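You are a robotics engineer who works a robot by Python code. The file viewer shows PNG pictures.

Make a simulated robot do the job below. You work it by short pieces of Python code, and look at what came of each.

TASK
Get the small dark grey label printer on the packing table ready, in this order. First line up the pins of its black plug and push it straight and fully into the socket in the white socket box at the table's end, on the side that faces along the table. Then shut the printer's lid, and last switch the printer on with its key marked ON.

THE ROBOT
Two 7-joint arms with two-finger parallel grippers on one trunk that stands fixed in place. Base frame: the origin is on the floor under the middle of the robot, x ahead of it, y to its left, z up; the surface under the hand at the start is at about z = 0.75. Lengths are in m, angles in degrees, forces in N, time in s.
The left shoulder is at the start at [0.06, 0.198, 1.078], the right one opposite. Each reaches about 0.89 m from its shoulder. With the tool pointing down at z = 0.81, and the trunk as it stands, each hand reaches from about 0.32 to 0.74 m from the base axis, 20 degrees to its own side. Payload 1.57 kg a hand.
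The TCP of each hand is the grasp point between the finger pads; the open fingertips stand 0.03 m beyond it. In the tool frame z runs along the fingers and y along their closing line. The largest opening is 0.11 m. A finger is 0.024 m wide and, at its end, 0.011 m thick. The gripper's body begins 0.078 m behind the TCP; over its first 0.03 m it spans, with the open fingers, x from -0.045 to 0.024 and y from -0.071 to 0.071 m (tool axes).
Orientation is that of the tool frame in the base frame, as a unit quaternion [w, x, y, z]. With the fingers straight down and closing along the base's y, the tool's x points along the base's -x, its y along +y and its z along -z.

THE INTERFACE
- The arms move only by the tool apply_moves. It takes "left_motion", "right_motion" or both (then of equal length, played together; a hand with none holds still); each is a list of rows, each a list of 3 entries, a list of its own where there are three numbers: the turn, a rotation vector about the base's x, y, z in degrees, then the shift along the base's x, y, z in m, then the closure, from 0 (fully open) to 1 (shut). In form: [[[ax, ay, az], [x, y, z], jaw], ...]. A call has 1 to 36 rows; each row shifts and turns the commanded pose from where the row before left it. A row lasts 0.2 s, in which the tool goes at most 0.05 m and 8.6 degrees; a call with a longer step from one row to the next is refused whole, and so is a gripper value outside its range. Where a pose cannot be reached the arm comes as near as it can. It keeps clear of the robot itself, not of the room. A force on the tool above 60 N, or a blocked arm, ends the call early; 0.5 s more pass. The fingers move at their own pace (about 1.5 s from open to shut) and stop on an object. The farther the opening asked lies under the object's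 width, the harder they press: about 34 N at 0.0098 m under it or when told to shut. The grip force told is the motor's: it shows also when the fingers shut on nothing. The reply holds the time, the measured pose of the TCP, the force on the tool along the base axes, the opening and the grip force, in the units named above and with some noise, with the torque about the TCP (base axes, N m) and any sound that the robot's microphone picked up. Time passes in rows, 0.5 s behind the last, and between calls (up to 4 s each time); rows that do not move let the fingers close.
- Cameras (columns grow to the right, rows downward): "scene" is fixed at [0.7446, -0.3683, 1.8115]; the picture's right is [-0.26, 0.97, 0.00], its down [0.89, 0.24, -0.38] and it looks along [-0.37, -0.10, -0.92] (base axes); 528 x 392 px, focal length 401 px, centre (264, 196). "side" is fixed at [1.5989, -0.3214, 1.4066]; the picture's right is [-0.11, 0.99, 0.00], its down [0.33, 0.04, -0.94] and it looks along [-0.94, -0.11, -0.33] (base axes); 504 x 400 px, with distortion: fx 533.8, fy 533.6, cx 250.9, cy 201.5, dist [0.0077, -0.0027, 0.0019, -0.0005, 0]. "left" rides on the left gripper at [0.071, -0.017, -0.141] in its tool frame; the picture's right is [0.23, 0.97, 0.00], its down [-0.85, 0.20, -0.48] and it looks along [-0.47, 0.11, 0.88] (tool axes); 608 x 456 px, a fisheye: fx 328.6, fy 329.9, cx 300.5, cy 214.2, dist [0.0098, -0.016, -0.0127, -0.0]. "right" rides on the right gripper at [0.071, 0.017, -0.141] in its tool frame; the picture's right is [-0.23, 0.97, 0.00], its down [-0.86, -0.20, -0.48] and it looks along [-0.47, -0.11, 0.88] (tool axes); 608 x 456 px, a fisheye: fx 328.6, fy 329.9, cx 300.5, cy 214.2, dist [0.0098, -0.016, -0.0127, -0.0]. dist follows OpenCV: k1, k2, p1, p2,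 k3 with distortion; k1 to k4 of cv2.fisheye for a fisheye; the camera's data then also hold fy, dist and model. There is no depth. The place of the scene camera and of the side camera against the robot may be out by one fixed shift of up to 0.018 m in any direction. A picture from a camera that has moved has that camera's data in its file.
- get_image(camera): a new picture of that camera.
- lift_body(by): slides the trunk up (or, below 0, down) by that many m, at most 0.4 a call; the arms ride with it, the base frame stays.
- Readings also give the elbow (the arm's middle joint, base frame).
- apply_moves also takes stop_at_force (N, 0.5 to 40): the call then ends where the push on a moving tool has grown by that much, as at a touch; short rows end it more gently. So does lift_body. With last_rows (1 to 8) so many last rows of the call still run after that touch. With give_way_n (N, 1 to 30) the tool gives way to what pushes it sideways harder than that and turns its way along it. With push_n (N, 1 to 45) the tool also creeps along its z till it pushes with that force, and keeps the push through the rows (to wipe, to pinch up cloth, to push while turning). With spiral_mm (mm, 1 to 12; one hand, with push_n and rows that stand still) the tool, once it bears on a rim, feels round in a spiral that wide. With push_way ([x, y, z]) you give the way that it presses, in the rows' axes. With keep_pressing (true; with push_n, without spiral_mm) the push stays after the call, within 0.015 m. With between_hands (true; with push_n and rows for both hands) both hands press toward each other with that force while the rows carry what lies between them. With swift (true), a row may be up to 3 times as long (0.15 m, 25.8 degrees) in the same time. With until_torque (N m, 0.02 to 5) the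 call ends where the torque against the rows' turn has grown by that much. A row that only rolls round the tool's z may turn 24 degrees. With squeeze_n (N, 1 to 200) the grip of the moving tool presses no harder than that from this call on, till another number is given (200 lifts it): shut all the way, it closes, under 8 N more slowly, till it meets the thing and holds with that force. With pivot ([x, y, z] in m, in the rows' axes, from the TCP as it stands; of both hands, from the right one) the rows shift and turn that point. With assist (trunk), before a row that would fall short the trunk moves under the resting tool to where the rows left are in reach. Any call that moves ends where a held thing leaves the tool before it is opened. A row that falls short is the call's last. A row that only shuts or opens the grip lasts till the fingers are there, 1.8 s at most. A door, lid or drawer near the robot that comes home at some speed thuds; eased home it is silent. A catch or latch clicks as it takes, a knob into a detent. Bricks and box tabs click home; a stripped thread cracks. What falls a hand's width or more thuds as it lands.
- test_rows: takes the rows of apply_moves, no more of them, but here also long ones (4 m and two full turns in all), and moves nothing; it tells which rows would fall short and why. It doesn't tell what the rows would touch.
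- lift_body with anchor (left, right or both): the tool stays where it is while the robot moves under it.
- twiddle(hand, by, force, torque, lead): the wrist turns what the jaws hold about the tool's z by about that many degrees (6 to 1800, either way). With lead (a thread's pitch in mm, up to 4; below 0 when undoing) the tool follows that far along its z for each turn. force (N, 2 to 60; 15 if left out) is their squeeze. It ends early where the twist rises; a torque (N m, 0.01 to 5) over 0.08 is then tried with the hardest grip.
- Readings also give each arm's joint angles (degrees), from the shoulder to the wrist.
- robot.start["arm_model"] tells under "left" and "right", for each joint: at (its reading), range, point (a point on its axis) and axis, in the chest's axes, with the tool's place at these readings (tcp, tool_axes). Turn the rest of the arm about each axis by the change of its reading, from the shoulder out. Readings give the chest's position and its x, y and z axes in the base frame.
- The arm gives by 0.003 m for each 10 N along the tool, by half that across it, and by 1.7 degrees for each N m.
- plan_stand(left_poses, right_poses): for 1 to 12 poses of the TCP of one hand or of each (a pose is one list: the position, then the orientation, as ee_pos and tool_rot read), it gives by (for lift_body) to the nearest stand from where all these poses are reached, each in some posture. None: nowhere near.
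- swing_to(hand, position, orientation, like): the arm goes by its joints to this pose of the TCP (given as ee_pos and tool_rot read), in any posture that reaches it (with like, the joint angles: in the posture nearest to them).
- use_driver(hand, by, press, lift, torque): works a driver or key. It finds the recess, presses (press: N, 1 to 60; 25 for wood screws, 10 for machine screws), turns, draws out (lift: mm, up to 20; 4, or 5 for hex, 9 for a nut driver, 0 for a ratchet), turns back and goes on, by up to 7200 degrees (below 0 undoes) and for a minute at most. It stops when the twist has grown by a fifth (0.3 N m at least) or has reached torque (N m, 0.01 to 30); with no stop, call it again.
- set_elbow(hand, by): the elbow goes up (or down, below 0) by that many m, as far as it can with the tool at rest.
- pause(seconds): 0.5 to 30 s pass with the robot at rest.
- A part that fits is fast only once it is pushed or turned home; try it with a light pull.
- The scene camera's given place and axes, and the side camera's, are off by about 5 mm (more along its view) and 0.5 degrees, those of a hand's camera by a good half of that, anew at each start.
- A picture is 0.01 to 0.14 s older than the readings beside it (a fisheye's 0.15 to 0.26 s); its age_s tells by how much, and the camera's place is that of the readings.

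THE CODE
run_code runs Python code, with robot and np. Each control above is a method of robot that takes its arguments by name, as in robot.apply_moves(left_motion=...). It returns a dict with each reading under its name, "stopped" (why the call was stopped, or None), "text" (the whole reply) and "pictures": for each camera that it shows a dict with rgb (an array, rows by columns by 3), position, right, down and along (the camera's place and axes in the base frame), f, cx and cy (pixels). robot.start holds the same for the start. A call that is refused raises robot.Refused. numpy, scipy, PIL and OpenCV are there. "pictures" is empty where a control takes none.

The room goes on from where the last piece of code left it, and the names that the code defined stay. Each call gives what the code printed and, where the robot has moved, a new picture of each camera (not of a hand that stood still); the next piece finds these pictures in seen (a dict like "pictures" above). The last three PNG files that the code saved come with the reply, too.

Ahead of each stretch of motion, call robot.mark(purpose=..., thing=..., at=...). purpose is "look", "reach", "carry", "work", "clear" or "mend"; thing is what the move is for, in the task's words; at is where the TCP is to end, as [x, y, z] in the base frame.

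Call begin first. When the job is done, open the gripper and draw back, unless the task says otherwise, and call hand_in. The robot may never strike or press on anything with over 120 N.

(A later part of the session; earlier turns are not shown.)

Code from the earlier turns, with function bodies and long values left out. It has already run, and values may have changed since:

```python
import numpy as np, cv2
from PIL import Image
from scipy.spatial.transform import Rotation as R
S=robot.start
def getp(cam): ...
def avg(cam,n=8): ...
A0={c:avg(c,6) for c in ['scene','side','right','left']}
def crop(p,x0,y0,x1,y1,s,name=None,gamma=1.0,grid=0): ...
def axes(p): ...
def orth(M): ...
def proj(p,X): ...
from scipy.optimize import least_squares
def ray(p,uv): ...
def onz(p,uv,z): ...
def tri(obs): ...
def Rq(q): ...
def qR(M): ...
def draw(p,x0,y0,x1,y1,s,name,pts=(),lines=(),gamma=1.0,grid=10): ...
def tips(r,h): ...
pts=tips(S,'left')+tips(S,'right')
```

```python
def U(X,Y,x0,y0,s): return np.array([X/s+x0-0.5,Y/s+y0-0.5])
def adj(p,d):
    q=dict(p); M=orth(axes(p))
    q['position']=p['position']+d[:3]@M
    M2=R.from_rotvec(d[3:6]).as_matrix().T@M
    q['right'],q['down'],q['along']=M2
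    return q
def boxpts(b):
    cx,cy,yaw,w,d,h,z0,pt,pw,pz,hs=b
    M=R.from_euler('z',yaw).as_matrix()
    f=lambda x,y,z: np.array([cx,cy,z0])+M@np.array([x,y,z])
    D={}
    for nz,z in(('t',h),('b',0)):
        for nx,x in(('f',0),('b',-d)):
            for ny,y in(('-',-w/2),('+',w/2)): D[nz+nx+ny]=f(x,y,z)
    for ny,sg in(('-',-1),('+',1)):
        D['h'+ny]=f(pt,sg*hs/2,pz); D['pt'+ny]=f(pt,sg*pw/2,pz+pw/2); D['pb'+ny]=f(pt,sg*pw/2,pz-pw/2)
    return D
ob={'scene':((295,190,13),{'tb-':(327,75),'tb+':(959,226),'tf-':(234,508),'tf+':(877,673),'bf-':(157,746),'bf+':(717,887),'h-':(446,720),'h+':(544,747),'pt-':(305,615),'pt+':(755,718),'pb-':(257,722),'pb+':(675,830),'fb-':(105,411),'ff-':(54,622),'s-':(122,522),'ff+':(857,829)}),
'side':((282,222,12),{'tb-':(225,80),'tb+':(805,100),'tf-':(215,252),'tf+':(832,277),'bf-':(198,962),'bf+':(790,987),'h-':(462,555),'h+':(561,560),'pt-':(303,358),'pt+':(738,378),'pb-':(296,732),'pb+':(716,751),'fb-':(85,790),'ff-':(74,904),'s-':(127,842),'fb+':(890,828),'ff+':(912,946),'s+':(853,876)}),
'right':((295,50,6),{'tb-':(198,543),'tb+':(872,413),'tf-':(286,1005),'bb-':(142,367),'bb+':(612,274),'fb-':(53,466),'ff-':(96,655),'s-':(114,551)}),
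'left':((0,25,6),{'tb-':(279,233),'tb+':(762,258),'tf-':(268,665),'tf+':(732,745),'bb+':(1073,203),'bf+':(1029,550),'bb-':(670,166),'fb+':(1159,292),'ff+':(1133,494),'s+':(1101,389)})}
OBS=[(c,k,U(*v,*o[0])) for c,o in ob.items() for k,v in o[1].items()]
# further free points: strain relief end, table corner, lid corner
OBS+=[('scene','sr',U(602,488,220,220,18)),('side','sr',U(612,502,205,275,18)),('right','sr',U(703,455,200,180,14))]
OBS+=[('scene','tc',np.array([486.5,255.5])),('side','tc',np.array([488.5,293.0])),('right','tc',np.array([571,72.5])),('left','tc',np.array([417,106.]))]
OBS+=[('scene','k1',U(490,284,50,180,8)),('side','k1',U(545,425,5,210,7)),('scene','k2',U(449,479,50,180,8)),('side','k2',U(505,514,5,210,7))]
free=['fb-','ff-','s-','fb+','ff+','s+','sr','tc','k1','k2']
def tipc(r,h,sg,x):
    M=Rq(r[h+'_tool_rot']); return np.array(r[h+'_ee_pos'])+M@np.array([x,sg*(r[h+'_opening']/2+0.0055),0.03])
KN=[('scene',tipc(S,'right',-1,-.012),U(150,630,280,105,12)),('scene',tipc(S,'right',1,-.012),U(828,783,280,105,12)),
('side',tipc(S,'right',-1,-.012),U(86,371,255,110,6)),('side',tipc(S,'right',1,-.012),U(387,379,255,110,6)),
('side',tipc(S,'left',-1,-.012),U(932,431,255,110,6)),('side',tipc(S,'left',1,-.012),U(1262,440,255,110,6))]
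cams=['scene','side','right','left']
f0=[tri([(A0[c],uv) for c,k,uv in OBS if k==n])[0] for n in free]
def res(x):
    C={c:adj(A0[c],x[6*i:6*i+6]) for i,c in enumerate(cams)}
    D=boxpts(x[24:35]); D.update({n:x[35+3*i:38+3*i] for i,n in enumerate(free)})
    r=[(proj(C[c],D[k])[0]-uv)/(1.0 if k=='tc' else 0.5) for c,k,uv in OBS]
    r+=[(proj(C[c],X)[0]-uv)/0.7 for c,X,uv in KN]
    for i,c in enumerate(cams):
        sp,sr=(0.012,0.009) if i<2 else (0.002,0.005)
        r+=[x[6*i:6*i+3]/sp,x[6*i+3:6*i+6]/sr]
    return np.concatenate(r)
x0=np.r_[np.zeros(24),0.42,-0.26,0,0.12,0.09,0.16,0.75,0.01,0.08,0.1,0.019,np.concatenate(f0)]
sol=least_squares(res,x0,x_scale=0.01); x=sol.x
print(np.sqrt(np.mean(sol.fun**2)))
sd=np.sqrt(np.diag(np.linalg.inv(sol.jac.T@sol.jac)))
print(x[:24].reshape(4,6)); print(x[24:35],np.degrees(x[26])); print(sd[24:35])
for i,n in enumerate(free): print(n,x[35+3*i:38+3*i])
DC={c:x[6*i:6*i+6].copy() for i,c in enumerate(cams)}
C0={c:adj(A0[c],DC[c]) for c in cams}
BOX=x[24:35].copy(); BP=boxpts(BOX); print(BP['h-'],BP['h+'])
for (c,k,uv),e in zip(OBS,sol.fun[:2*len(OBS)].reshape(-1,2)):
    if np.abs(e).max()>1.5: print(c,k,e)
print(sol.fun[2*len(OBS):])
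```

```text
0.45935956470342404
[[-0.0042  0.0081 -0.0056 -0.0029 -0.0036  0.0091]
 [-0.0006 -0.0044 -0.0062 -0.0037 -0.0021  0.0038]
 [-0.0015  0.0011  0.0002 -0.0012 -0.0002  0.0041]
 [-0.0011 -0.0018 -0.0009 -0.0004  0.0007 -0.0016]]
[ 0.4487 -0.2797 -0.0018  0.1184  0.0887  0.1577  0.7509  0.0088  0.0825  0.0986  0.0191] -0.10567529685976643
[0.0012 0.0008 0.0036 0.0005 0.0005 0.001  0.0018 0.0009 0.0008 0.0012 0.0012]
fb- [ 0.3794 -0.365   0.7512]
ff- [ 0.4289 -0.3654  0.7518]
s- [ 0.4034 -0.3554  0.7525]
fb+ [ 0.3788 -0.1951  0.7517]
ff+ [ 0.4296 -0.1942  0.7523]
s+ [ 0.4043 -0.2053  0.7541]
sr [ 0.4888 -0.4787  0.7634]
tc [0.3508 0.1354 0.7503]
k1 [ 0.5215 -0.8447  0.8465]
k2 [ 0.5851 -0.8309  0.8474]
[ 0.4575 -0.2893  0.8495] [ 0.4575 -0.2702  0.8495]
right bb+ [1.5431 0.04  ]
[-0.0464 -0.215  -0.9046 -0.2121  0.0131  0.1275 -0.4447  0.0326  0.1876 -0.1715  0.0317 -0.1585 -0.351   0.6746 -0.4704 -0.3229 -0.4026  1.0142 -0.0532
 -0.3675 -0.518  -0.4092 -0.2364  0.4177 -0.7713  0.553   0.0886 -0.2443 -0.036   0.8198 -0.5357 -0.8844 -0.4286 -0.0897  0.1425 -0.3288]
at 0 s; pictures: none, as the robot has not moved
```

```python
from scipy.spatial import ConvexHull
from scipy.ndimage import map_coordinates
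def fib(n):
    i=np.arange(n)+0.5; ph=np.arccos(1-2*i/n); th=np.pi*(1+5**.5)*i
    return np.c_[np.cos(th)*np.sin(ph),np.sin(th)*np.sin(ph),np.cos(ph)]
SP=fib(150)
SG=np.array([[a,b,c] for a in(-1,1) for b in(-1,1) for c in(-1,1)])
def rbox(c,M,dim,r):
    q=(SG*(np.array(dim)/2-r))[:,None,:]+r*SP[None]
    return c+q.reshape(-1,3)@M.T
def hulld(p,pts,uv):
    h=ConvexHull(proj(p,pts)); return (uv@h.equations[:,:2].T+h.equations[:,2]).max(1)
def plugM(yaw,tilt,roll=0):
    # columns: cable way, pin line, back (opposite of the pins)
    return R.from_euler('ZYX',[yaw,tilt,roll]).as_matrix()
sil={'scene':((220,220,18),[(340,235),(315,272),(285,318),(260,355),(250,385),(290,420),(340,455),(390,492),(440,517),(480,513),(505,480),(560,385),(577,352),(555,315),(460,255),(420,225),(380,210)]),
'side':((205,275,18),[(365,195),(410,215),(460,250),(520,292),(565,328),(577,355),(555,400),(500,465),(465,522),(435,545),(390,520),(330,480),(260,435),(222,390),(245,330),(290,265),(330,215)]),
'right':((200,180,14),[(490,312),(420,325),(340,345),(222,385),(228,470),(238,600),(262,660),(305,700),(380,688),(470,662),(560,637),(588,600),(588,540),(575,400),(540,340)]),
'left':((0,25,6),[(108,560),(107,600),(112,632),(150,640),(195,645),(212,625),(222,555),(218,522),(125,518)])}
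SIL={c:np.array([U(*v,*o[0]) for v in o[1]]) for c,o in sil.items()}
def res(x):
    pts=rbox(x[:3],plugM(x[3],x[4],x[5]),x[6:9],x[9])
    r=[]
    for i,c in enumerate(SIL): r+=[hulld(C0[c],pts,SIL[c]+x[10+2*i:12+2*i])/0.3]
    return np.concatenate(r+[x[10:]/0.5,[x[5]/0.02]])
s=least_squares(res,np.r_[0.48,-0.51,0.775,np.radians(72),np.radians(35),0,0.04,0.035,0.025,0.003,np.zeros(8)],x_scale=np.r_[[.01]*3,[.3]*3,[.01]*4,[1]*8])
xp=s.x; print(xp,np.degrees(xp[3:6]),np.sqrt(np.mean(s.fun**2)))
print(np.sqrt(np.diag(np.linalg.inv(s.jac.T@s.jac))))
def boxlines(c,M,dim):
    V=c+(SG*np.array(dim)/2)@M.T
    return [(V[i],V[j]) for i in range(8) for j in range(i) if np.abs(SG[i]-SG[j]).sum()==2]
Mp=plugM(*xp[3:6]); L=boxlines(xp[:3],Mp,xp[6:9])
# pin tip seen in side
d=ray(C0['side'],U(277,570,205,275,18)); o=C0['side']['position']
t=(0.0095-(o-xp[:3])@(-Mp[:,1]))/(d@(-Mp[:,1])); X=o+t*d; print('pin tip',X,(X-xp[:3])@Mp)
print(Mp, rbox(xp[:3],Mp,xp[6:9],xp[9])[:,2].min())
draw(C0['scene'],220,220,280,265,14,'a.png',lines=L,gamma=0.6)
draw(C0['side'],205,275,265,320,14,'b.png',lines=L,gamma=0.6)
draw(C0['right'],200,180,280,240,11,'c.png',lines=L,gamma=0.6);
```

```text
[ 0.4805 -0.5092  0.7774  1.3278  0.4983  0.0161  0.0373  0.0338  0.0215  0.0037 -0.1124 -0.1245  0.086  -0.0176  0.1191  0.1941 -0.008  -0.2188] [76.0771 28.552   0.922 ] 0.5704434494186658
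[0.0006 0.0006 0.0009 0.0119 0.0209 0.0181 0.0004 0.0006 0.0009 0.0008 0.2532 0.2473 0.2802 0.3799 0.3555 0.3689 0.3017 0.3234]
pin tip [ 0.4857 -0.5256  0.7486] [ 0.0008 -0.0095 -0.0321]
[[ 0.2114 -0.9686  0.1306]
 [ 0.8526  0.248   0.46  ]
 [-0.478   0.0141  0.8783]] 0.7602222224617649
at 0 s; pictures: a.png, b.png, c.png
```

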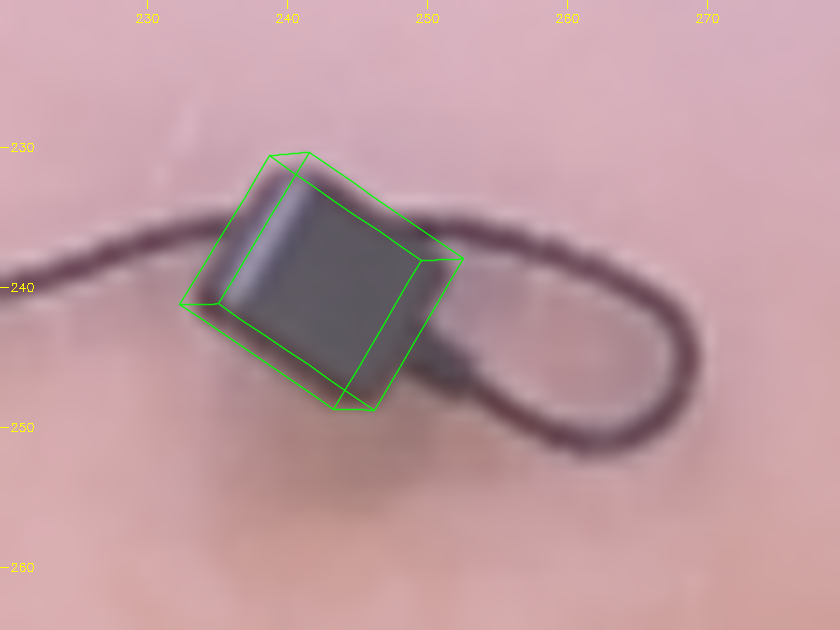

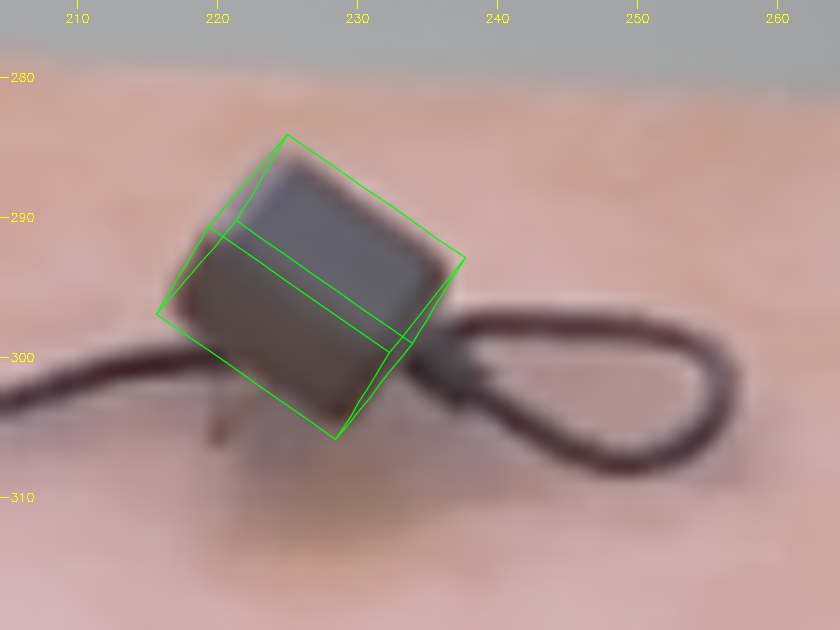

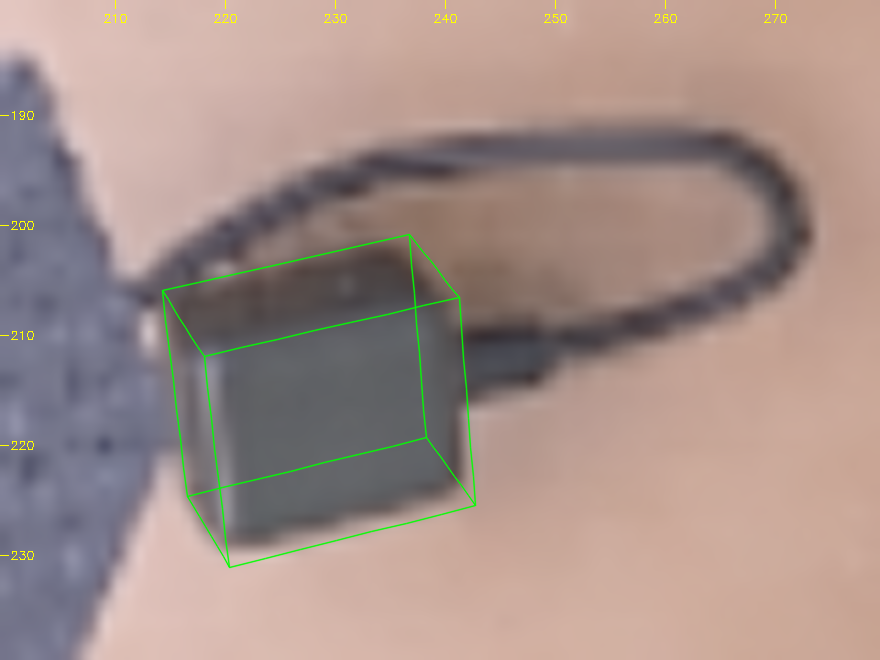

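```python
sc=lambda X,Y:(C0['scene'],U(X,Y,50,180,8)); sdd=lambda X,Y:(C0['side'],U(X,Y,5,210,7))
PR={}
for n,a,b in [('lid_tip-',(713,72),(833,62)),('lid_tip+',(632,499),(778,215)),('hinge-',(1006,218),(1049,342)),('hinge+',(950,608),(1012,522)),('front-',(424,205),(472,402)),('front+',(340,574),(383,577)),('seam+',(535,580),(585,570)),('seam-',(606,215),(654,396)),('backbot+',(1003,678),(1020,802)),('cable0',(1037,482),(1050,652))]:
    X,e=tri([sc(*a),sdd(*b)]); PR[n]=X; print(n,X,e)
for uv in [(220,240),(228,237),(235,235.5),(250,235.8),(260,238),(268.5,245),(262,250.6)]:
    X=onz(C0['scene'],np.array(uv,float),0.7535); print(X,proj(C0['side'],X),proj(C0['right'],X),(X-xp[:3])@Mp)
AM=S['arm_model']
def fk(h,q,chest=None):
    m=AM[h]; T=np.eye(4); pts=[]
    for i in range(7):
        a=np.array(m['axis'][i]); a=a/np.linalg.norm(a); p=np.array(m['point'][i]); pts.append(T[:3,:3]@p+T[:3,3])
        Rm=R.from_rotvec(a*np.radians(q[i]-m['at'][i])).as_matrix(); J=np.eye(4); J[:3,:3]=Rm; J[:3,3]=p-Rm@p; T=T@J
    ch=np.array(S['chest position'] if chest is None else chest)
    return T[:3,:3]@np.array(m['tcp'])+T[:3,3]+ch, T[:3,:3]@np.array(m['tool_axes']).T, np.array(pts)+ch
def ik(h,p,M,q0,w=0.002):
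    rg=np.array(AM[h]['range']); q0=np.array(q0,float)
    def f(q):
        a,B,_=fk(h,q); return np.r_[(a-p)*100,R.from_matrix(B@M.T).as_rotvec()*30,(q-q0)*w*0.3,(q-rg.mean(1))**3/((rg[:,1]-rg[:,0])/2)**3*0.15]
    s=least_squares(f,np.clip(q0,rg[:,0]+.1,rg[:,1]-.1),bounds=(rg[:,0],rg[:,1])); return s.x,np.linalg.norm(s.fun[:6])
def grip(pc,Mp,al,ob=0.0075,d=0.012):
    c,l,b=Mp.T; a=np.radians(al); z=-b*np.cos(a)+c*np.sin(a); M=np.c_[np.cross(l,z),l,z]
    return pc+ob*b+(d-0.03)*z,M
Mins=np.array([[0,0,-1],[0,1,0],[1,0,0.]]).T
SOCK=(BP['h-']+BP['h+'])/2
Mp0=plugM(xp[3],xp[4],0)
for al in (65,70,75,80):
    p,M=grip(xp[:3],Mp0,al); q,e=ik('right',p,M,S['right_joint angles'])
    print(al,'pick',p,q.round(0),round(e,3),'cam',p+M@[.071,.017,-.141],'wrist',fk('right',q)[2][5])
    p2,M2=grip(SOCK+[0.0107,0,0],Mins,al); q,e=ik('right',p2,M2,S['right_joint angles']); print('   ins',p2,q.round(0),round(e,3))
    q,e=ik('right',p2+[0.05,0,0],M2,S['right_joint angles']); print('   pre',q.round(0),round(e,3))
    print('  ',robot.plan_stand(right_poses=[list(p)+qR(M),list(p2)+qR(M2),list(p2+[.05,0,0])+qR(M2)])['text'])
```

```text
lid_tip- [ 0.4723 -0.7517  0.9616] [-0.2159 -0.035   0.2169  0.0655]
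lid_tip+ [ 0.5977 -0.7259  0.9611] [-0.0898 -0.0145  0.086   0.0262]
hinge- [ 0.4612 -0.6883  0.8562] [ 0.163   0.0274 -0.1543 -0.0353]
hinge+ [ 0.5853 -0.6638  0.8535] [-0.1805 -0.0304  0.1624  0.0369]
front- [ 0.5008 -0.8791  0.8429] [-0.3806 -0.0598  0.3459  0.1262]
front+ [ 0.6214 -0.8544  0.8432] [-0.3151 -0.0494  0.2726  0.1011]
seam+ [ 0.6075 -0.7954  0.8414] [-0.1597 -0.0256  0.1395  0.0453]
seam- [ 0.4889 -0.8198  0.8424] [-0.1122 -0.018   0.103   0.0331]
backbot+ [ 0.5853 -0.6686  0.7522] [ 0.1233  0.0209 -0.1042 -0.0221]
cable0 [ 0.5223 -0.6753  0.7704] [-0.0566 -0.0096  0.0497  0.0105]
[ 0.4908 -0.5715  0.7535] [[200.6739 304.4673]] [[199.4314 221.5999]] [-0.0395 -0.0258 -0.0483]
[ 0.4771 -0.5528  0.7535] [[209.3911 301.9967]] [[206.4618 212.3488]] [-0.0265 -0.0079 -0.0415]
[ 0.4682 -0.5354  0.7535] [[217.0871 300.5128]] [[214.0872 205.4279]] [-0.0135  0.0052 -0.0347]
[ 0.4585 -0.4953  0.7535] [[233.9106 299.3986]] [[234.9705 194.8576]] [ 0.0186  0.0244 -0.0175]
[ 0.4576 -0.4671  0.7535] [[245.3694 299.8182]] [[251.4978 190.4623]] [ 0.0425  0.0323 -0.0046]
[ 0.4709 -0.4396  0.7535] [[255.9814 303.1613]] [[270.4749 194.1142]] [0.0687 0.0263 0.0097]
[ 0.4904 -0.4527  0.7535] [[249.677  307.0321]] [[265.9396 206.6223]] [0.0617 0.0041 0.0063]
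65 pick [ 0.4788 -0.5161  0.7985] [  63.   57.   27.   55.   -6.   77. -122.] 0.003 cam [ 0.4284 -0.6487  0.8697] wrist [ 0.444  -0.6562  0.9939]
   ins [ 0.4833 -0.2798  0.8658] [ -8.  46. -24.  82.  -6.  77.  -5.] 0.002
   pre [-10.  54. -29.  69.  -0.  81.  -9.] 0.993
   by: None
70 pick [ 0.4785 -0.5173  0.7975] [  62.   59.   24.   51.   -0.   81. -125.] 0.385 cam [ 0.4268 -0.6554  0.8562] wrist [ 0.437  -0.6699  0.9802]
   ins [ 0.4819 -0.2798  0.8664] [ -7.  41. -21.  88.  -9.  70.  -3.] 0.001
   pre [ -6.  50. -22.  72.  -6.  77.  -5.] 0.002
   by: None
75 pick [ 0.4783 -0.5183  0.7964] [  66.   60.   29.   52.   -0.   81. -126.] 1.654 cam [ 0.4254 -0.6609  0.8421] wrist [ 0.4242 -0.6741  0.9671]
   ins [ 0.4804 -0.2798  0.8669] [ -5.  36. -17.  94. -13.  64.  -0.] 0.001
   pre [ -5.  45. -19.  80.  -9.  70.  -3.] 0.001
   by: None
80 pick [ 0.478  -0.5193  0.7952] [  69.   62.   33.   53.   -0.   81. -126.] 2.936 cam [ 0.4243 -0.6652  0.8276] wrist [ 0.4123 -0.6768  0.9536]
   ins [ 0.4788 -0.2798  0.8673] [  0.  31. -10. 100. -19.  58.   4.] 0.0
   pre [ -3.  40. -15.  86. -13.  63.  -0.] 0.001
   by: None
at 0 s; pictures: scene, side
```

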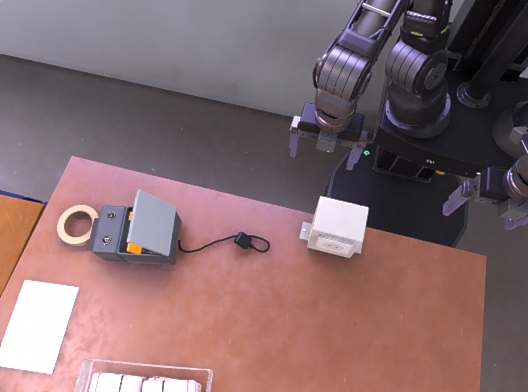

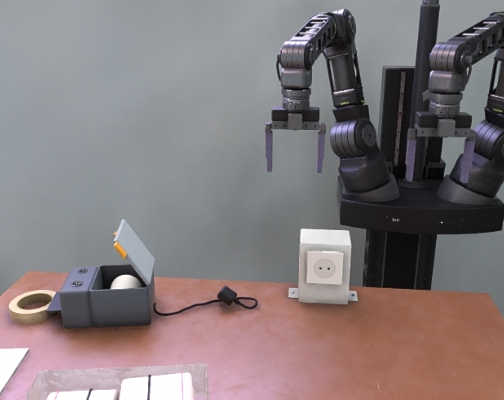

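```python
def row(p0,M0,p1,M1,j): return [list(np.degrees(R.from_matrix(M1@M0.T).as_rotvec())),list(np.array(p1)-p0),j]
p0=np.array(S['right_ee_pos']); M0=Rq(S['right_tool_rot'])
for al in (55,60,63,66,70,75):
    p,M=grip(xp[:3],Mp0,al); p2,M2=grip(SOCK+[0.0107,0,0],Mins,al)
    print(al,[robot.plan_stand(right_poses=[list(a)+qR(B)])['text'] for a,B in [(p,M),(p-0.04*M[:,2],M),(p2,M2),(p2+[.03,0,0],M2)]])
for al in (60,65,70):
    p,M=grip(xp[:3],Mp0,al); p2,M2=grip(SOCK+[0.0107,0,0],Mins,al)
    print(al,robot.test_rows(right_motion=[row(p0,M0,p,M,0)])['text'])
    print(al,robot.test_rows(right_motion=[row(p0,M0,p2+[.03,0,0],M2,0)])['text'])
```

```text
55 ['by: 0.0', 'by: 0.0', 'by: None', 'by: None']
60 ['by: 0.0', 'by: 0.0', 'by: None', 'by: None']
63 ['by: 0.0', 'by: 0.0', 'by: 0.0', 'by: None']
66 ['by: 0.0', 'by: None', 'by: 0.0', 'by: 0.0']
70 ['by: None', 'by: None', 'by: 0.0', 'by: 0.0']
75 ['by: None', 'by: None', 'by: 0.0', 'by: 0.0']
60 every row is in reach
60 right hand would fall short: row 1 (row 1: joint 6 at its end (1 is at the shoulder); short by 0.052 m and 5.0 degrees; no clear posture reaches the last pose from here; it does with the tool turned by [9.0, -11.0, -5.0] degrees about the base axes; with assist the robot looks for a place from which the rows are in reach)
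65 every row is in reach
65 right hand would fall short: row 1 (row 1: joint 6 at its end (1 is at the shoulder); short by 0.005 m and 0.0 degrees; another posture of the arm reaches the last pose; with assist the robot looks for a place from which the rows are in reach)
70 right hand would fall short: row 1 (row 1: joint 6 at its end (1 is at the shoulder); short by 0.003 m and 1.0 degrees; the last pose is in reach with the trunk moved by 0.05 m; with assist the robot looks for a place from which the rows are in reach)
70 every row is in reach
at 0 s; pictures: scene, side
```

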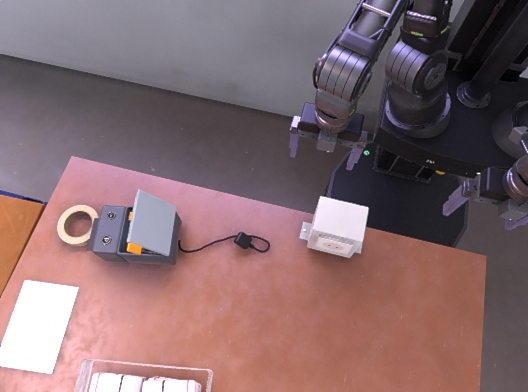

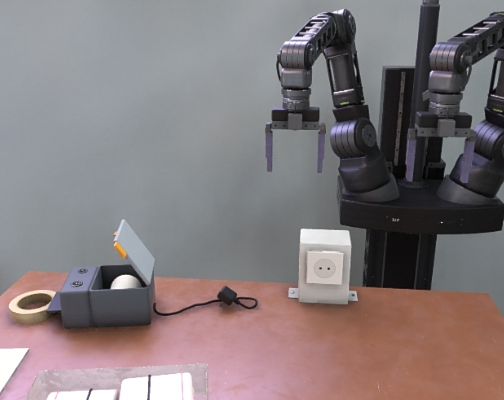

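```python
from scipy.spatial.transform import Slerp
from math import comb
def pose(r,h='right'): return np.array(r[h+'_ee_pos']),Rq(r[h+'_tool_rot'])
def bez(P,t):
    n=len(P)-1; return sum(comb(n,i)*(1-t)**(n-i)*t**i*np.array(P[i],float) for i in range(n+1))
def ease(t): return 0.35*t+0.65*(3*t*t-2*t**3)
def path(P,Ma,Mb,j0,j1,n,rot=lambda s:s):
    sl=Slerp([0,1],R.from_matrix([Ma,Mb])); out=[]
    for i in range(n+1):
        s=ease(i/n); out.append((bez(P,s),sl(np.clip(rot(s),0,1)).as_matrix(),j0+(j1-j0)*min(1,1.5*i/n)))
    return out
def rows(ps):
    rs=[row(a[0],a[1],b[0],b[1],float(b[2])) for a,b in zip(ps,ps[1:])]
    return [[[float(v) for v in r[0]],[float(v) for v in r[1]],r[2]] for r in rs]
def show(r,h='right'):
    print('stopped:',r['stopped']); print('\n'.join(l for l in r['text'].split('\n') if not l.startswith('left_') and not l.startswith('chest axes')))
AL=67.5
pg,Mg=grip(xp[:3],Mp0,AL)
robot.mark(purpose='reach',thing='black plug',at=[float(v) for v in pg])
r=robot.lift_body(by=0.06); show(r)
p0,M0=pose(r)
pre=pg+[0,0,0.05]
ps=path([p0,(p0+pre)/2+[0.03,-0.04,0.02],pre+[0,0,0.07],pre],M0,Mg,0,0.42,16,rot=lambda s:s)
rs=rows(ps); print(max(np.linalg.norm(a[0]) for a in rs),max(np.linalg.norm(a[1]) for a in rs))
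print(robot.test_rows(right_motion=rs+[row(pre,Mg,pg,Mg,0.42)])['text'])
p2,M2=grip(SOCK+[0.0107,0,0],Mins,AL)
print(robot.test_rows(right_motion=[row(p0,M0,p2+[.05,0,0],M2,0)])['text'])
```

```text
stopped: None
time_s: 1.3
right_ee_pos: [0.34, -0.3599, 1.1403]
right_tool_rot: [-0.001, 0.0, 1.0, 0.001]
right_force: [-0.4, -0.8, -0.1]
right_torque: [-0.01, -0.03, -0.02]
right_opening: 0.1101
right_finger_force: 0.1
right_joint angles: [38.6, -17.4, 20.0, 115.6, -13.5, 74.6, -16.1]
right_elbow: [0.0203, -0.2594, 1.4405]
trunk travel left (down, up): [-0.586, 0.004]
chest position: [0.0014, -0.0001, 1.1381]
6.938947635006776 0.033901220347987246
every row is in reach
every row is in reach
at 1 s; pictures: scene, right, left, side
```

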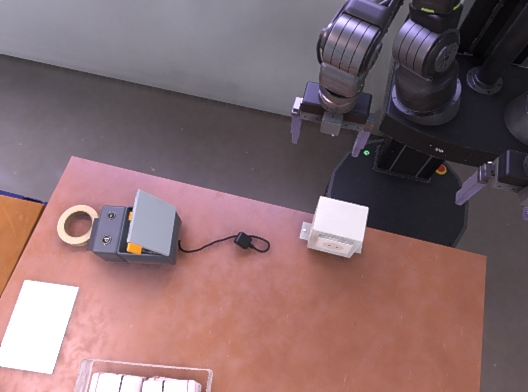

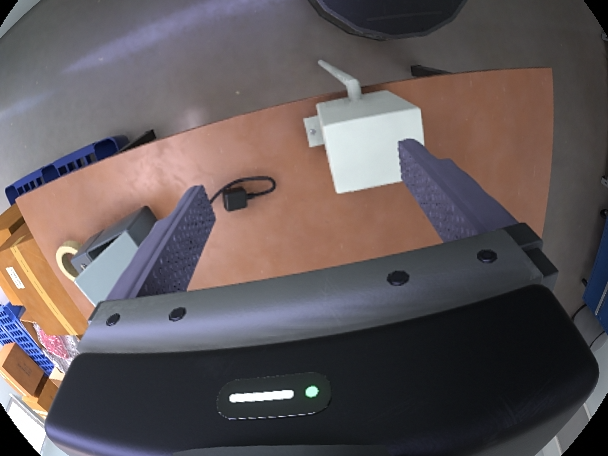

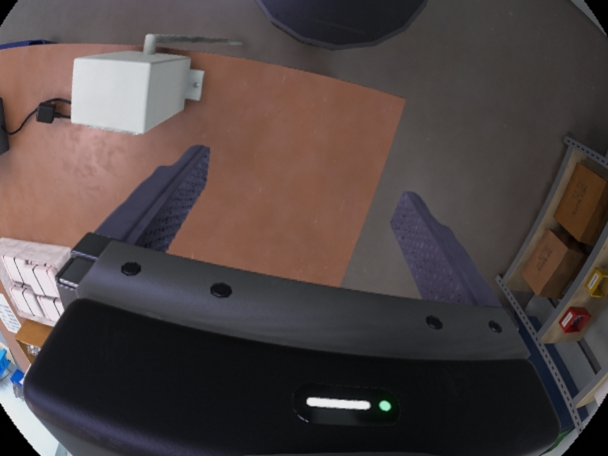

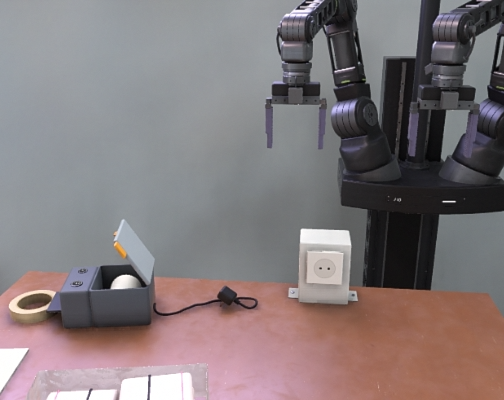

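```python
A1={c:avg(c,3) for c in ['scene','side','right']}; R1=r
robot.mark(purpose='reach',thing='black plug',at=[float(v) for v in pg])
r=robot.apply_moves(right_motion=rs); show(r); R2=r
print(pre,qR(Mg))
A2={c:avg(c,4) for c in ['scene','side','right']}
C2={c:adj(A2[c],DC[c]) for c in A2}
print(proj(C2['right'],xp[:3]))
u,v=proj(C2['right'],xp[:3])[0].astype(int)
draw(C2['right'],u-70,v-60,u+70,v+60,8,'a.png',lines=L,gamma=0.6);
```

```text
stopped: None
time_s: 5.7
right_ee_pos: [0.4764, -0.5156, 0.8501]
right_tool_rot: [0.263, -0.581, 0.742, 0.207]
right_force: [-0.4, -0.9, 0.4]
right_torque: [-0.01, 0.0, 0.0]
right_opening: 0.064
right_finger_force: 0.1
right_joint angles: [58.5, 56.4, 15.8, 53.7, 5.5, 78.7, -127.9]
right_elbow: [0.2094, -0.4651, 1.1907]
right joints allow a turn about the tool's z of: [310.0, -50.0]
trunk travel left (down, up): [-0.586, 0.004]
chest position: [0.0017, -0.0007, 1.1369]
[ 0.4787 -0.5167  0.848 ] [np.float64(0.26256832863575297), np.float64(-0.5809411117105293), np.float64(0.7425399725141126), np.float64(0.205425623379125)]
[[281.2365 102.143 ]]
at 6 s; pictures: scene, right, side, a.png
```

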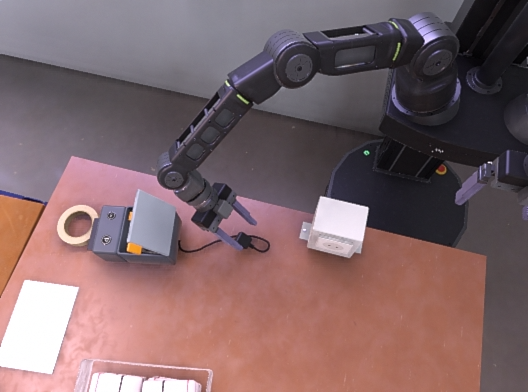

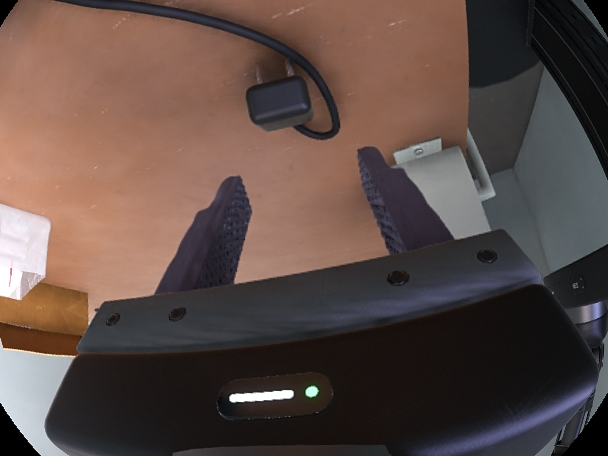

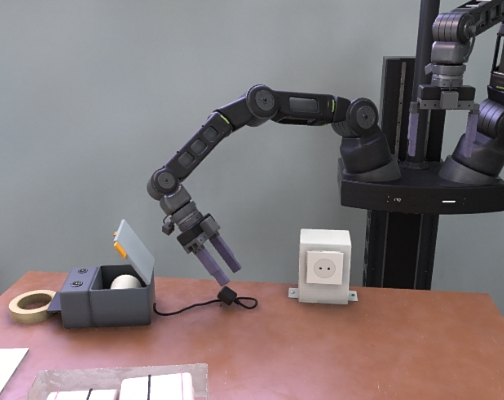

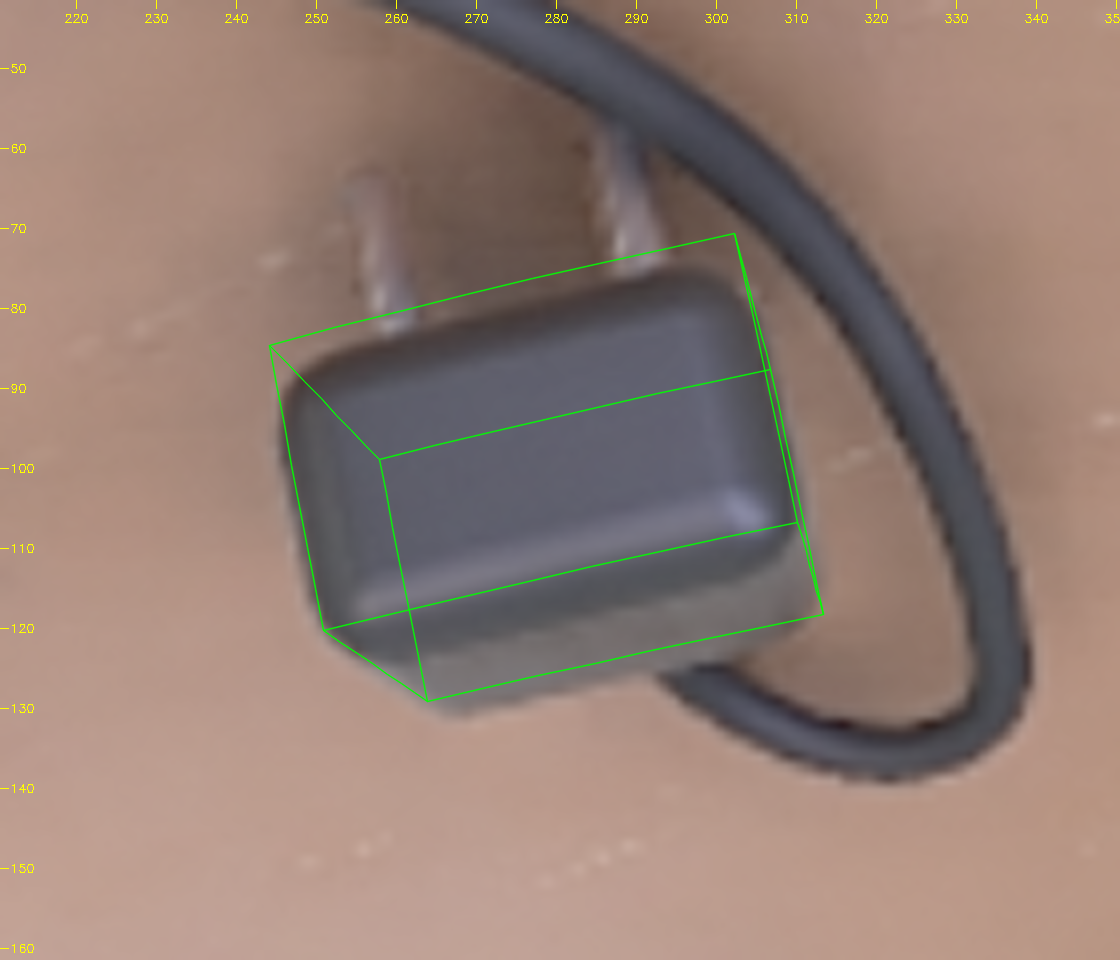

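```python
sil2=np.array([U(*q,211,42,8) for q in [(281,412),(300,377),(350,350),(450,320),(560,290),(680,264),(725,277),(752,310),(775,400),(797,490),(815,580),(808,622),(770,642),(620,679),(530,700),(462,716),(425,705),(380,676),(335,641),(314,590),(296,505)]])
pin2={'-':[U(368,175,211,42,8),U(394,325,211,42,8)],'+':[U(612,135,211,42,8),U(641,265,211,42,8)]}
def lined(p,a,b,uv):
    A,B=proj(p,np.array([a,b])); d=(B-A)/np.linalg.norm(B-A); return (uv-A)@np.array([-d[1],d[0]])
def res(x):
    M=plugM(x[3],x[4],x[5]); pts=rbox(x[:3],M,x[6:9],x[9])
    r=[]
    for i,c in enumerate(SIL): r+=[(hulld(C0[c],pts,SIL[c]+x[10+2*i:12+2*i])-x[22])/0.3]
    cam=dict(C2['right']); cam['position']=cam['position']+x[18:21]
    r+=[hulld(cam,pts,sil2)/0.3]
    for k,sg in(('-',-1),('+',1)):
        a=x[:3]+M@[0,sg*0.0095,-x[8]/2]; b=a-M[:,2]*x[21]
        r+=[[lined(cam,a,b,uv)/0.5 for uv in pin2[k]]]
        if sg<0:
            r+=[(proj(cam,b)[0]-pin2[k][0])/1.0,(proj(C0['side'],b)[0]-U(277,573,205,275,18)-x[12:14])/0.5]
    return np.concatenate(r+[x[10:18]/0.5,x[18:21]/0.002,[x[5]/0.02,x[22]/0.3]])
s=least_squares(res,np.r_[xp,0,0,0,0.019,0],x_scale=np.r_[[.01]*3,[.3]*3,[.01]*4,[1]*8,[.01]*4,1])
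xq=s.x; print(xq,np.degrees(xq[3:6]),np.sqrt(np.mean(s.fun**2)))
print(np.sqrt(np.diag(np.linalg.inv(s.jac.T@s.jac))))
print(R1['chest axes'],R2['chest axes'])
draw(C2['side'],130,160,270,330,6,'a.png',tips(R2,'right')+[C2['right']['position']],gamma=0.6)
draw(C2['scene'],140,150,280,270,8,'b.png',tips(R2,'right')+[C2['right']['position']],gamma=0.6);
```

```text
[ 0.4806 -0.5091  0.7776  1.3303  0.4935  0.0012  0.0384  0.0347  0.0234  0.0049 -0.1123 -0.1289  0.0873 -0.0933  0.1403  0.2913 -0.0636 -0.173  -0.0003
  0.0001 -0.0017  0.0191 -0.2047] [76.2199 28.2781  0.0691] 0.6319141030612403
[0.0006 0.0006 0.0008 0.0061 0.0108 0.0052 0.0004 0.0004 0.0004 0.0003 0.2388 0.239  0.2627 0.352  0.3446 0.355  0.2949 0.3135 0.0007 0.0012 0.0012 0.0007
 0.0899]
[[1.0, 0.0, -0.0009], [0.0, 1.0, 0.0008], [0.0009, -0.0008, 1.0]] [[1.0, 0.0, -0.0014], [0.0, 1.0, 0.0016], [0.0014, -0.0016, 1.0]]
at 6 s; pictures: a.png, b.png
```

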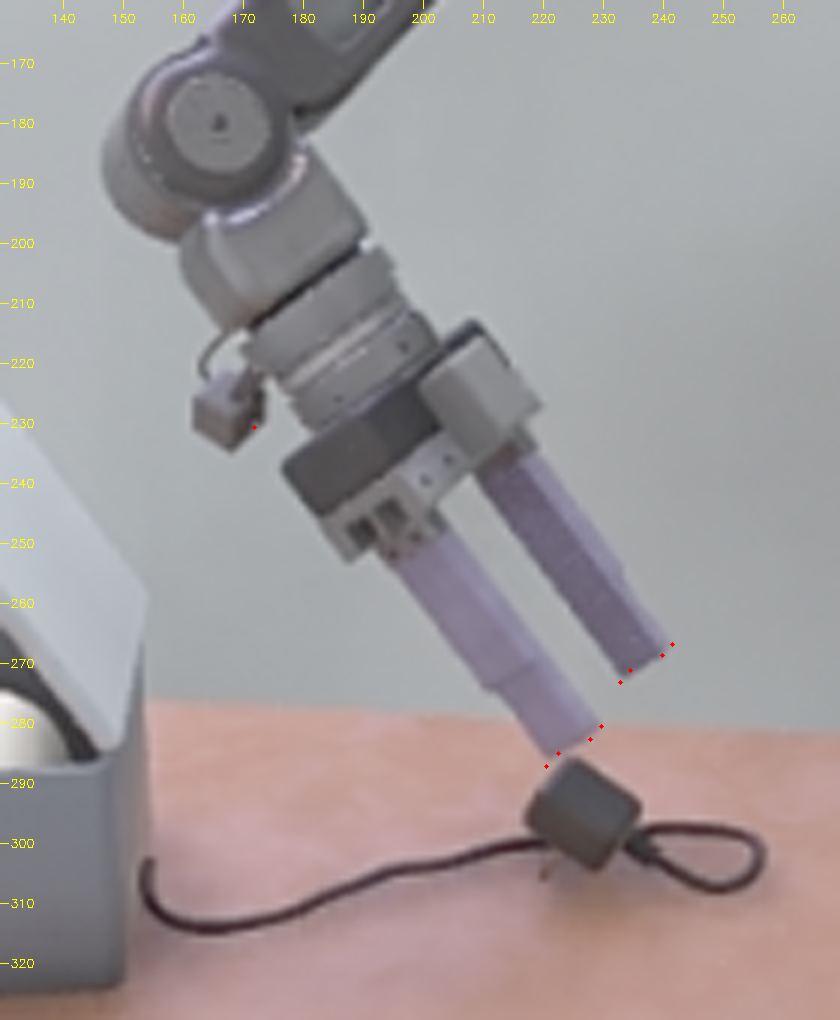

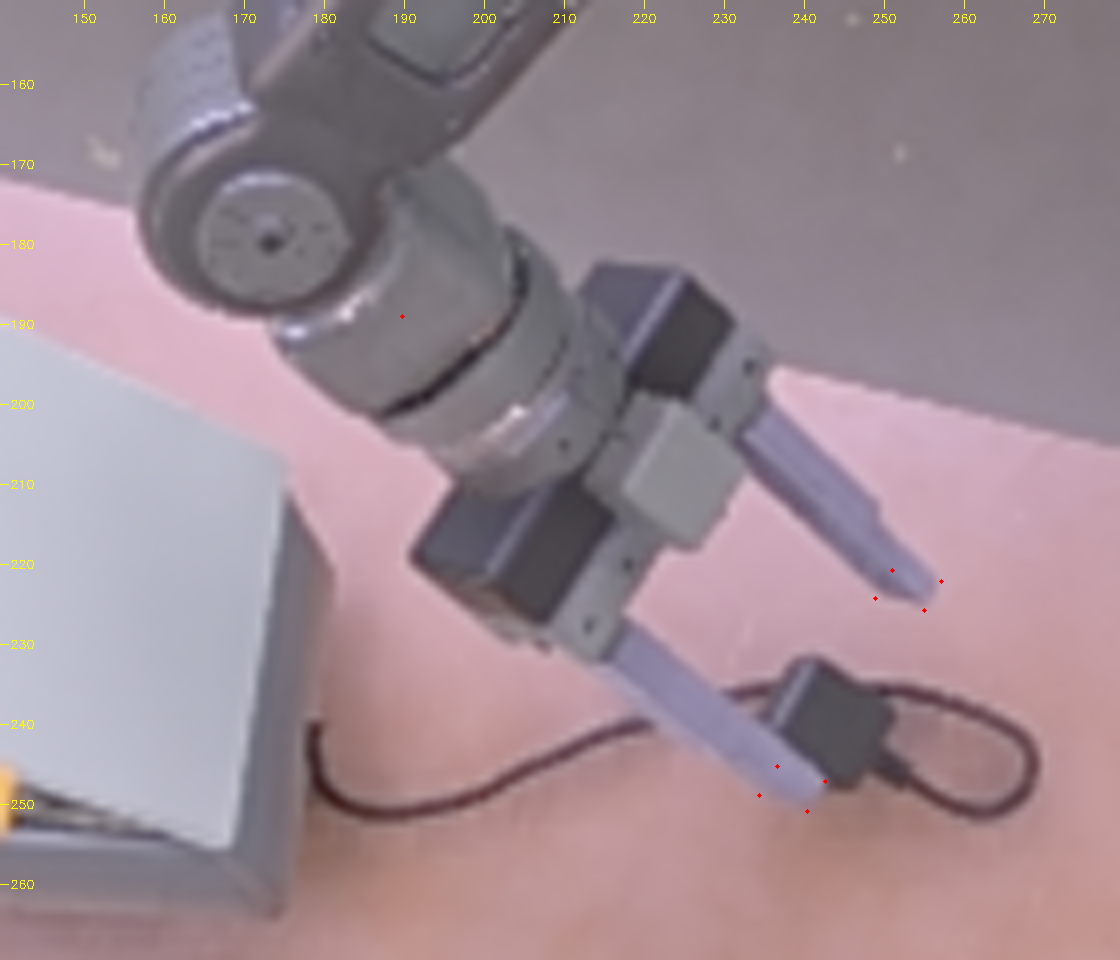

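```python
PC=xq[:3]-0.7*xq[18:21]; Mp0=plugM(xq[3],xq[4],0); PD=xq[6:9].copy(); PRAD=xq[9]
pg,Mg=grip(PC,Mp0,AL,0.0072,0.013)
p0,M0=pose(R2)
rs=rows(path([p0,pg],M0,Mg,0.42,0.50,5))
robot.mark(purpose='reach',thing='black plug',at=[float(v) for v in pg])
r=robot.apply_moves(right_motion=rs,stop_at_force=6); show(r); R3=r; print(pg)
A3={c:avg(c,3) for c in ['scene','side','right']}
C3={c:adj(A3[c],DC[c]) for c in A3}
L=boxlines(PC,Mp0,PD)
u,v=proj(C3['right'],PC)[0].astype(int)
draw(C3['right'],u-90,v-70,u+90,v+70,6,'a.png',lines=L,gamma=0.6)
draw(C3['side'],150,230,270,330,8,'b.png',tips(r,'right'),gamma=0.6);
```

```text
stopped: None
time_s: 8.2
right_ee_pos: [0.4794, -0.5166, 0.7967]
right_tool_rot: [0.265, -0.582, 0.741, 0.205]
right_force: [0.1, 0.8, 0.1]
right_torque: [-0.02, 0.0, -0.02]
right_opening: 0.0556
right_finger_force: 0.1
right_joint angles: [58.3, 65.0, 15.2, 46.2, 4.7, 78.1, -130.0]
right_elbow: [0.2226, -0.4634, 1.1462]
right joints allow a turn about the tool's z of: [310.0, -50.0]
trunk travel left (down, up): [-0.586, 0.004]
chest position: [0.0019, -0.0008, 1.1369]
[ 0.479  -0.5163  0.7983]
at 8 s; pictures: scene, right, side, a.png, b.png
```

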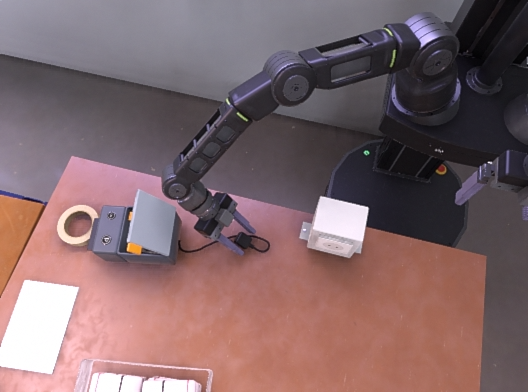

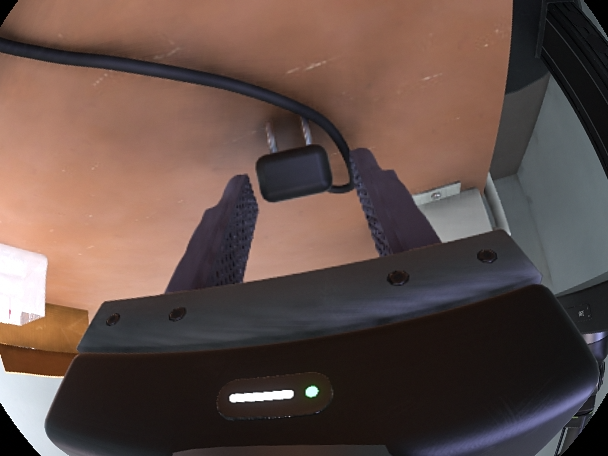

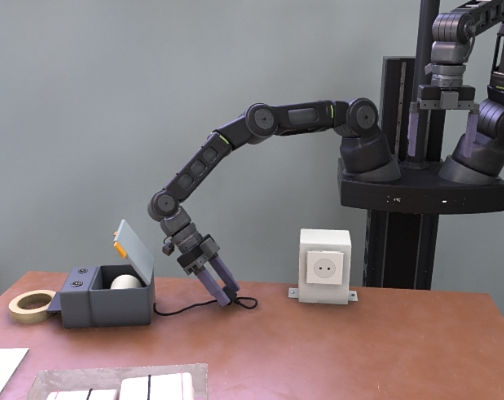

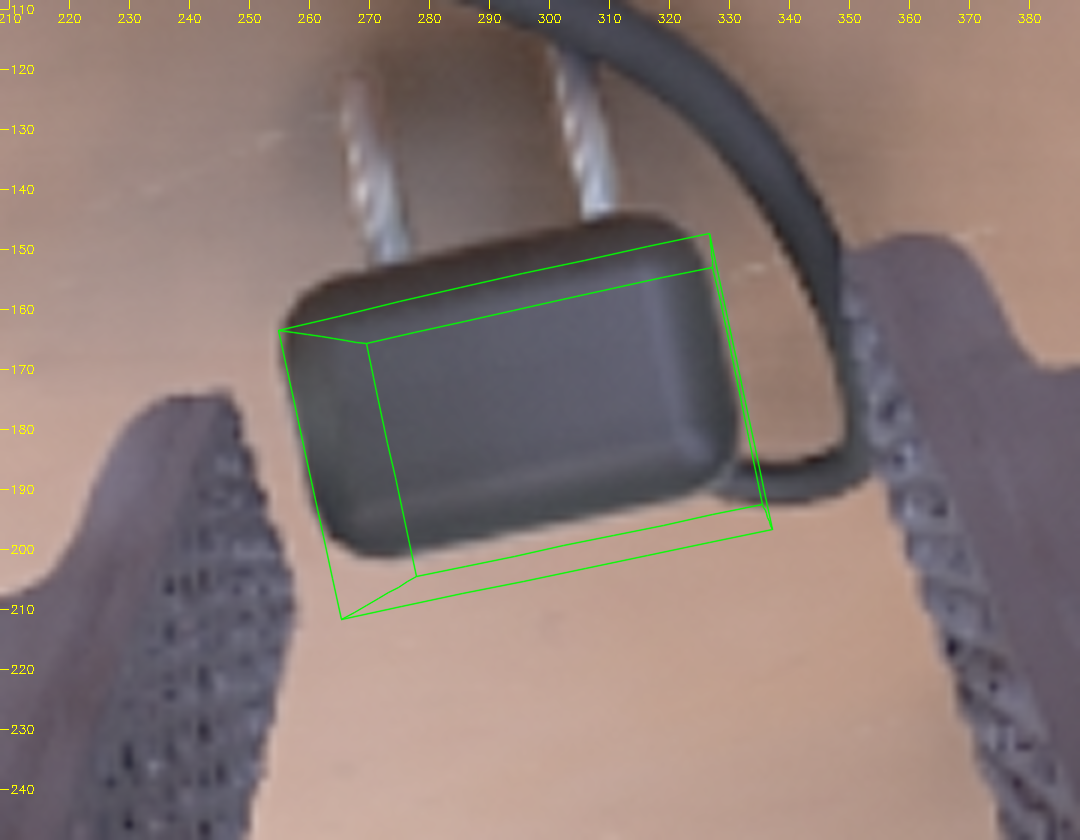

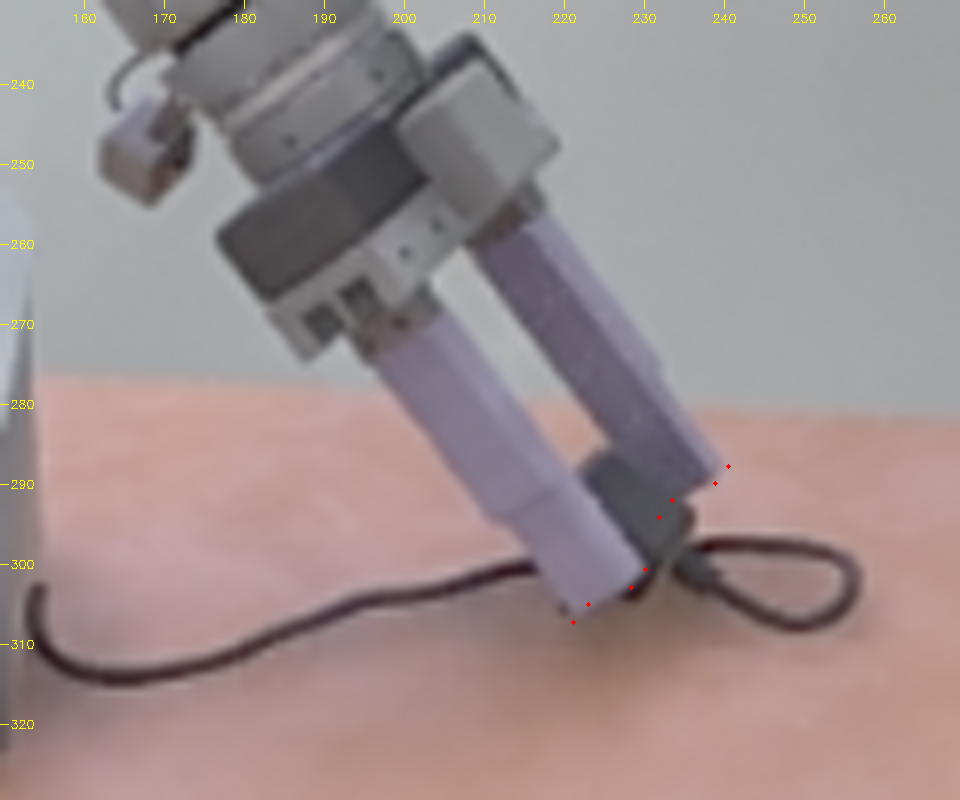

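```python
B3={c:avg(c,3) for c in ['scene','side','right']}
print(A3['right']['position'],B3['right']['position'],seen['right']['position'],A3['right']['along'],B3['right']['along'])
rr=robot.get_image(camera='right'); print({k:v for k,v in rr.items() if k!='pictures'})
C3={c:adj(B3[c],DC[c]) for c in B3}
u,v=299,178
draw(C3['right'],u-90,v-70,u+90,v+70,6,'a.png',tips(R3,'right'),lines=L,gamma=0.6)
draw(C3['scene'],200,205,280,270,12,'b.png',tips(R3,'right'),lines=L,gamma=0.6);
for rr_,p in((S,A0['right']),(R1,A1['right']),(R2,A2['right']),(R3,A3['right']),(R3,B3['right'])):
    t,M=pose(rr_); print((p['position']-t)@M,p['along']@M)
```

```text
[ 0.4278 -0.6519  0.8609] [ 0.4278 -0.6519  0.8609] [ 0.4278 -0.6519  0.8609] [ 0.3239  0.864  -0.3855] [ 0.3239  0.864  -0.3855]
{'stopped': None, 'text': 'taken', 'taken': ''}
[ 0.0699  0.0167 -0.1405] [-0.4653 -0.108   0.8786]
[ 0.0749  0.018  -0.1407] [-0.4657 -0.1099  0.8782]
[ 0.0699  0.0179 -0.1406] [-0.4654 -0.1095  0.8783]
[ 0.0709  0.0175 -0.1406] [-0.4669 -0.1067  0.8778]
[ 0.0709  0.0175 -0.1406] [-0.4669 -0.1067  0.8778]
at 8 s; pictures: a.png, b.png
```

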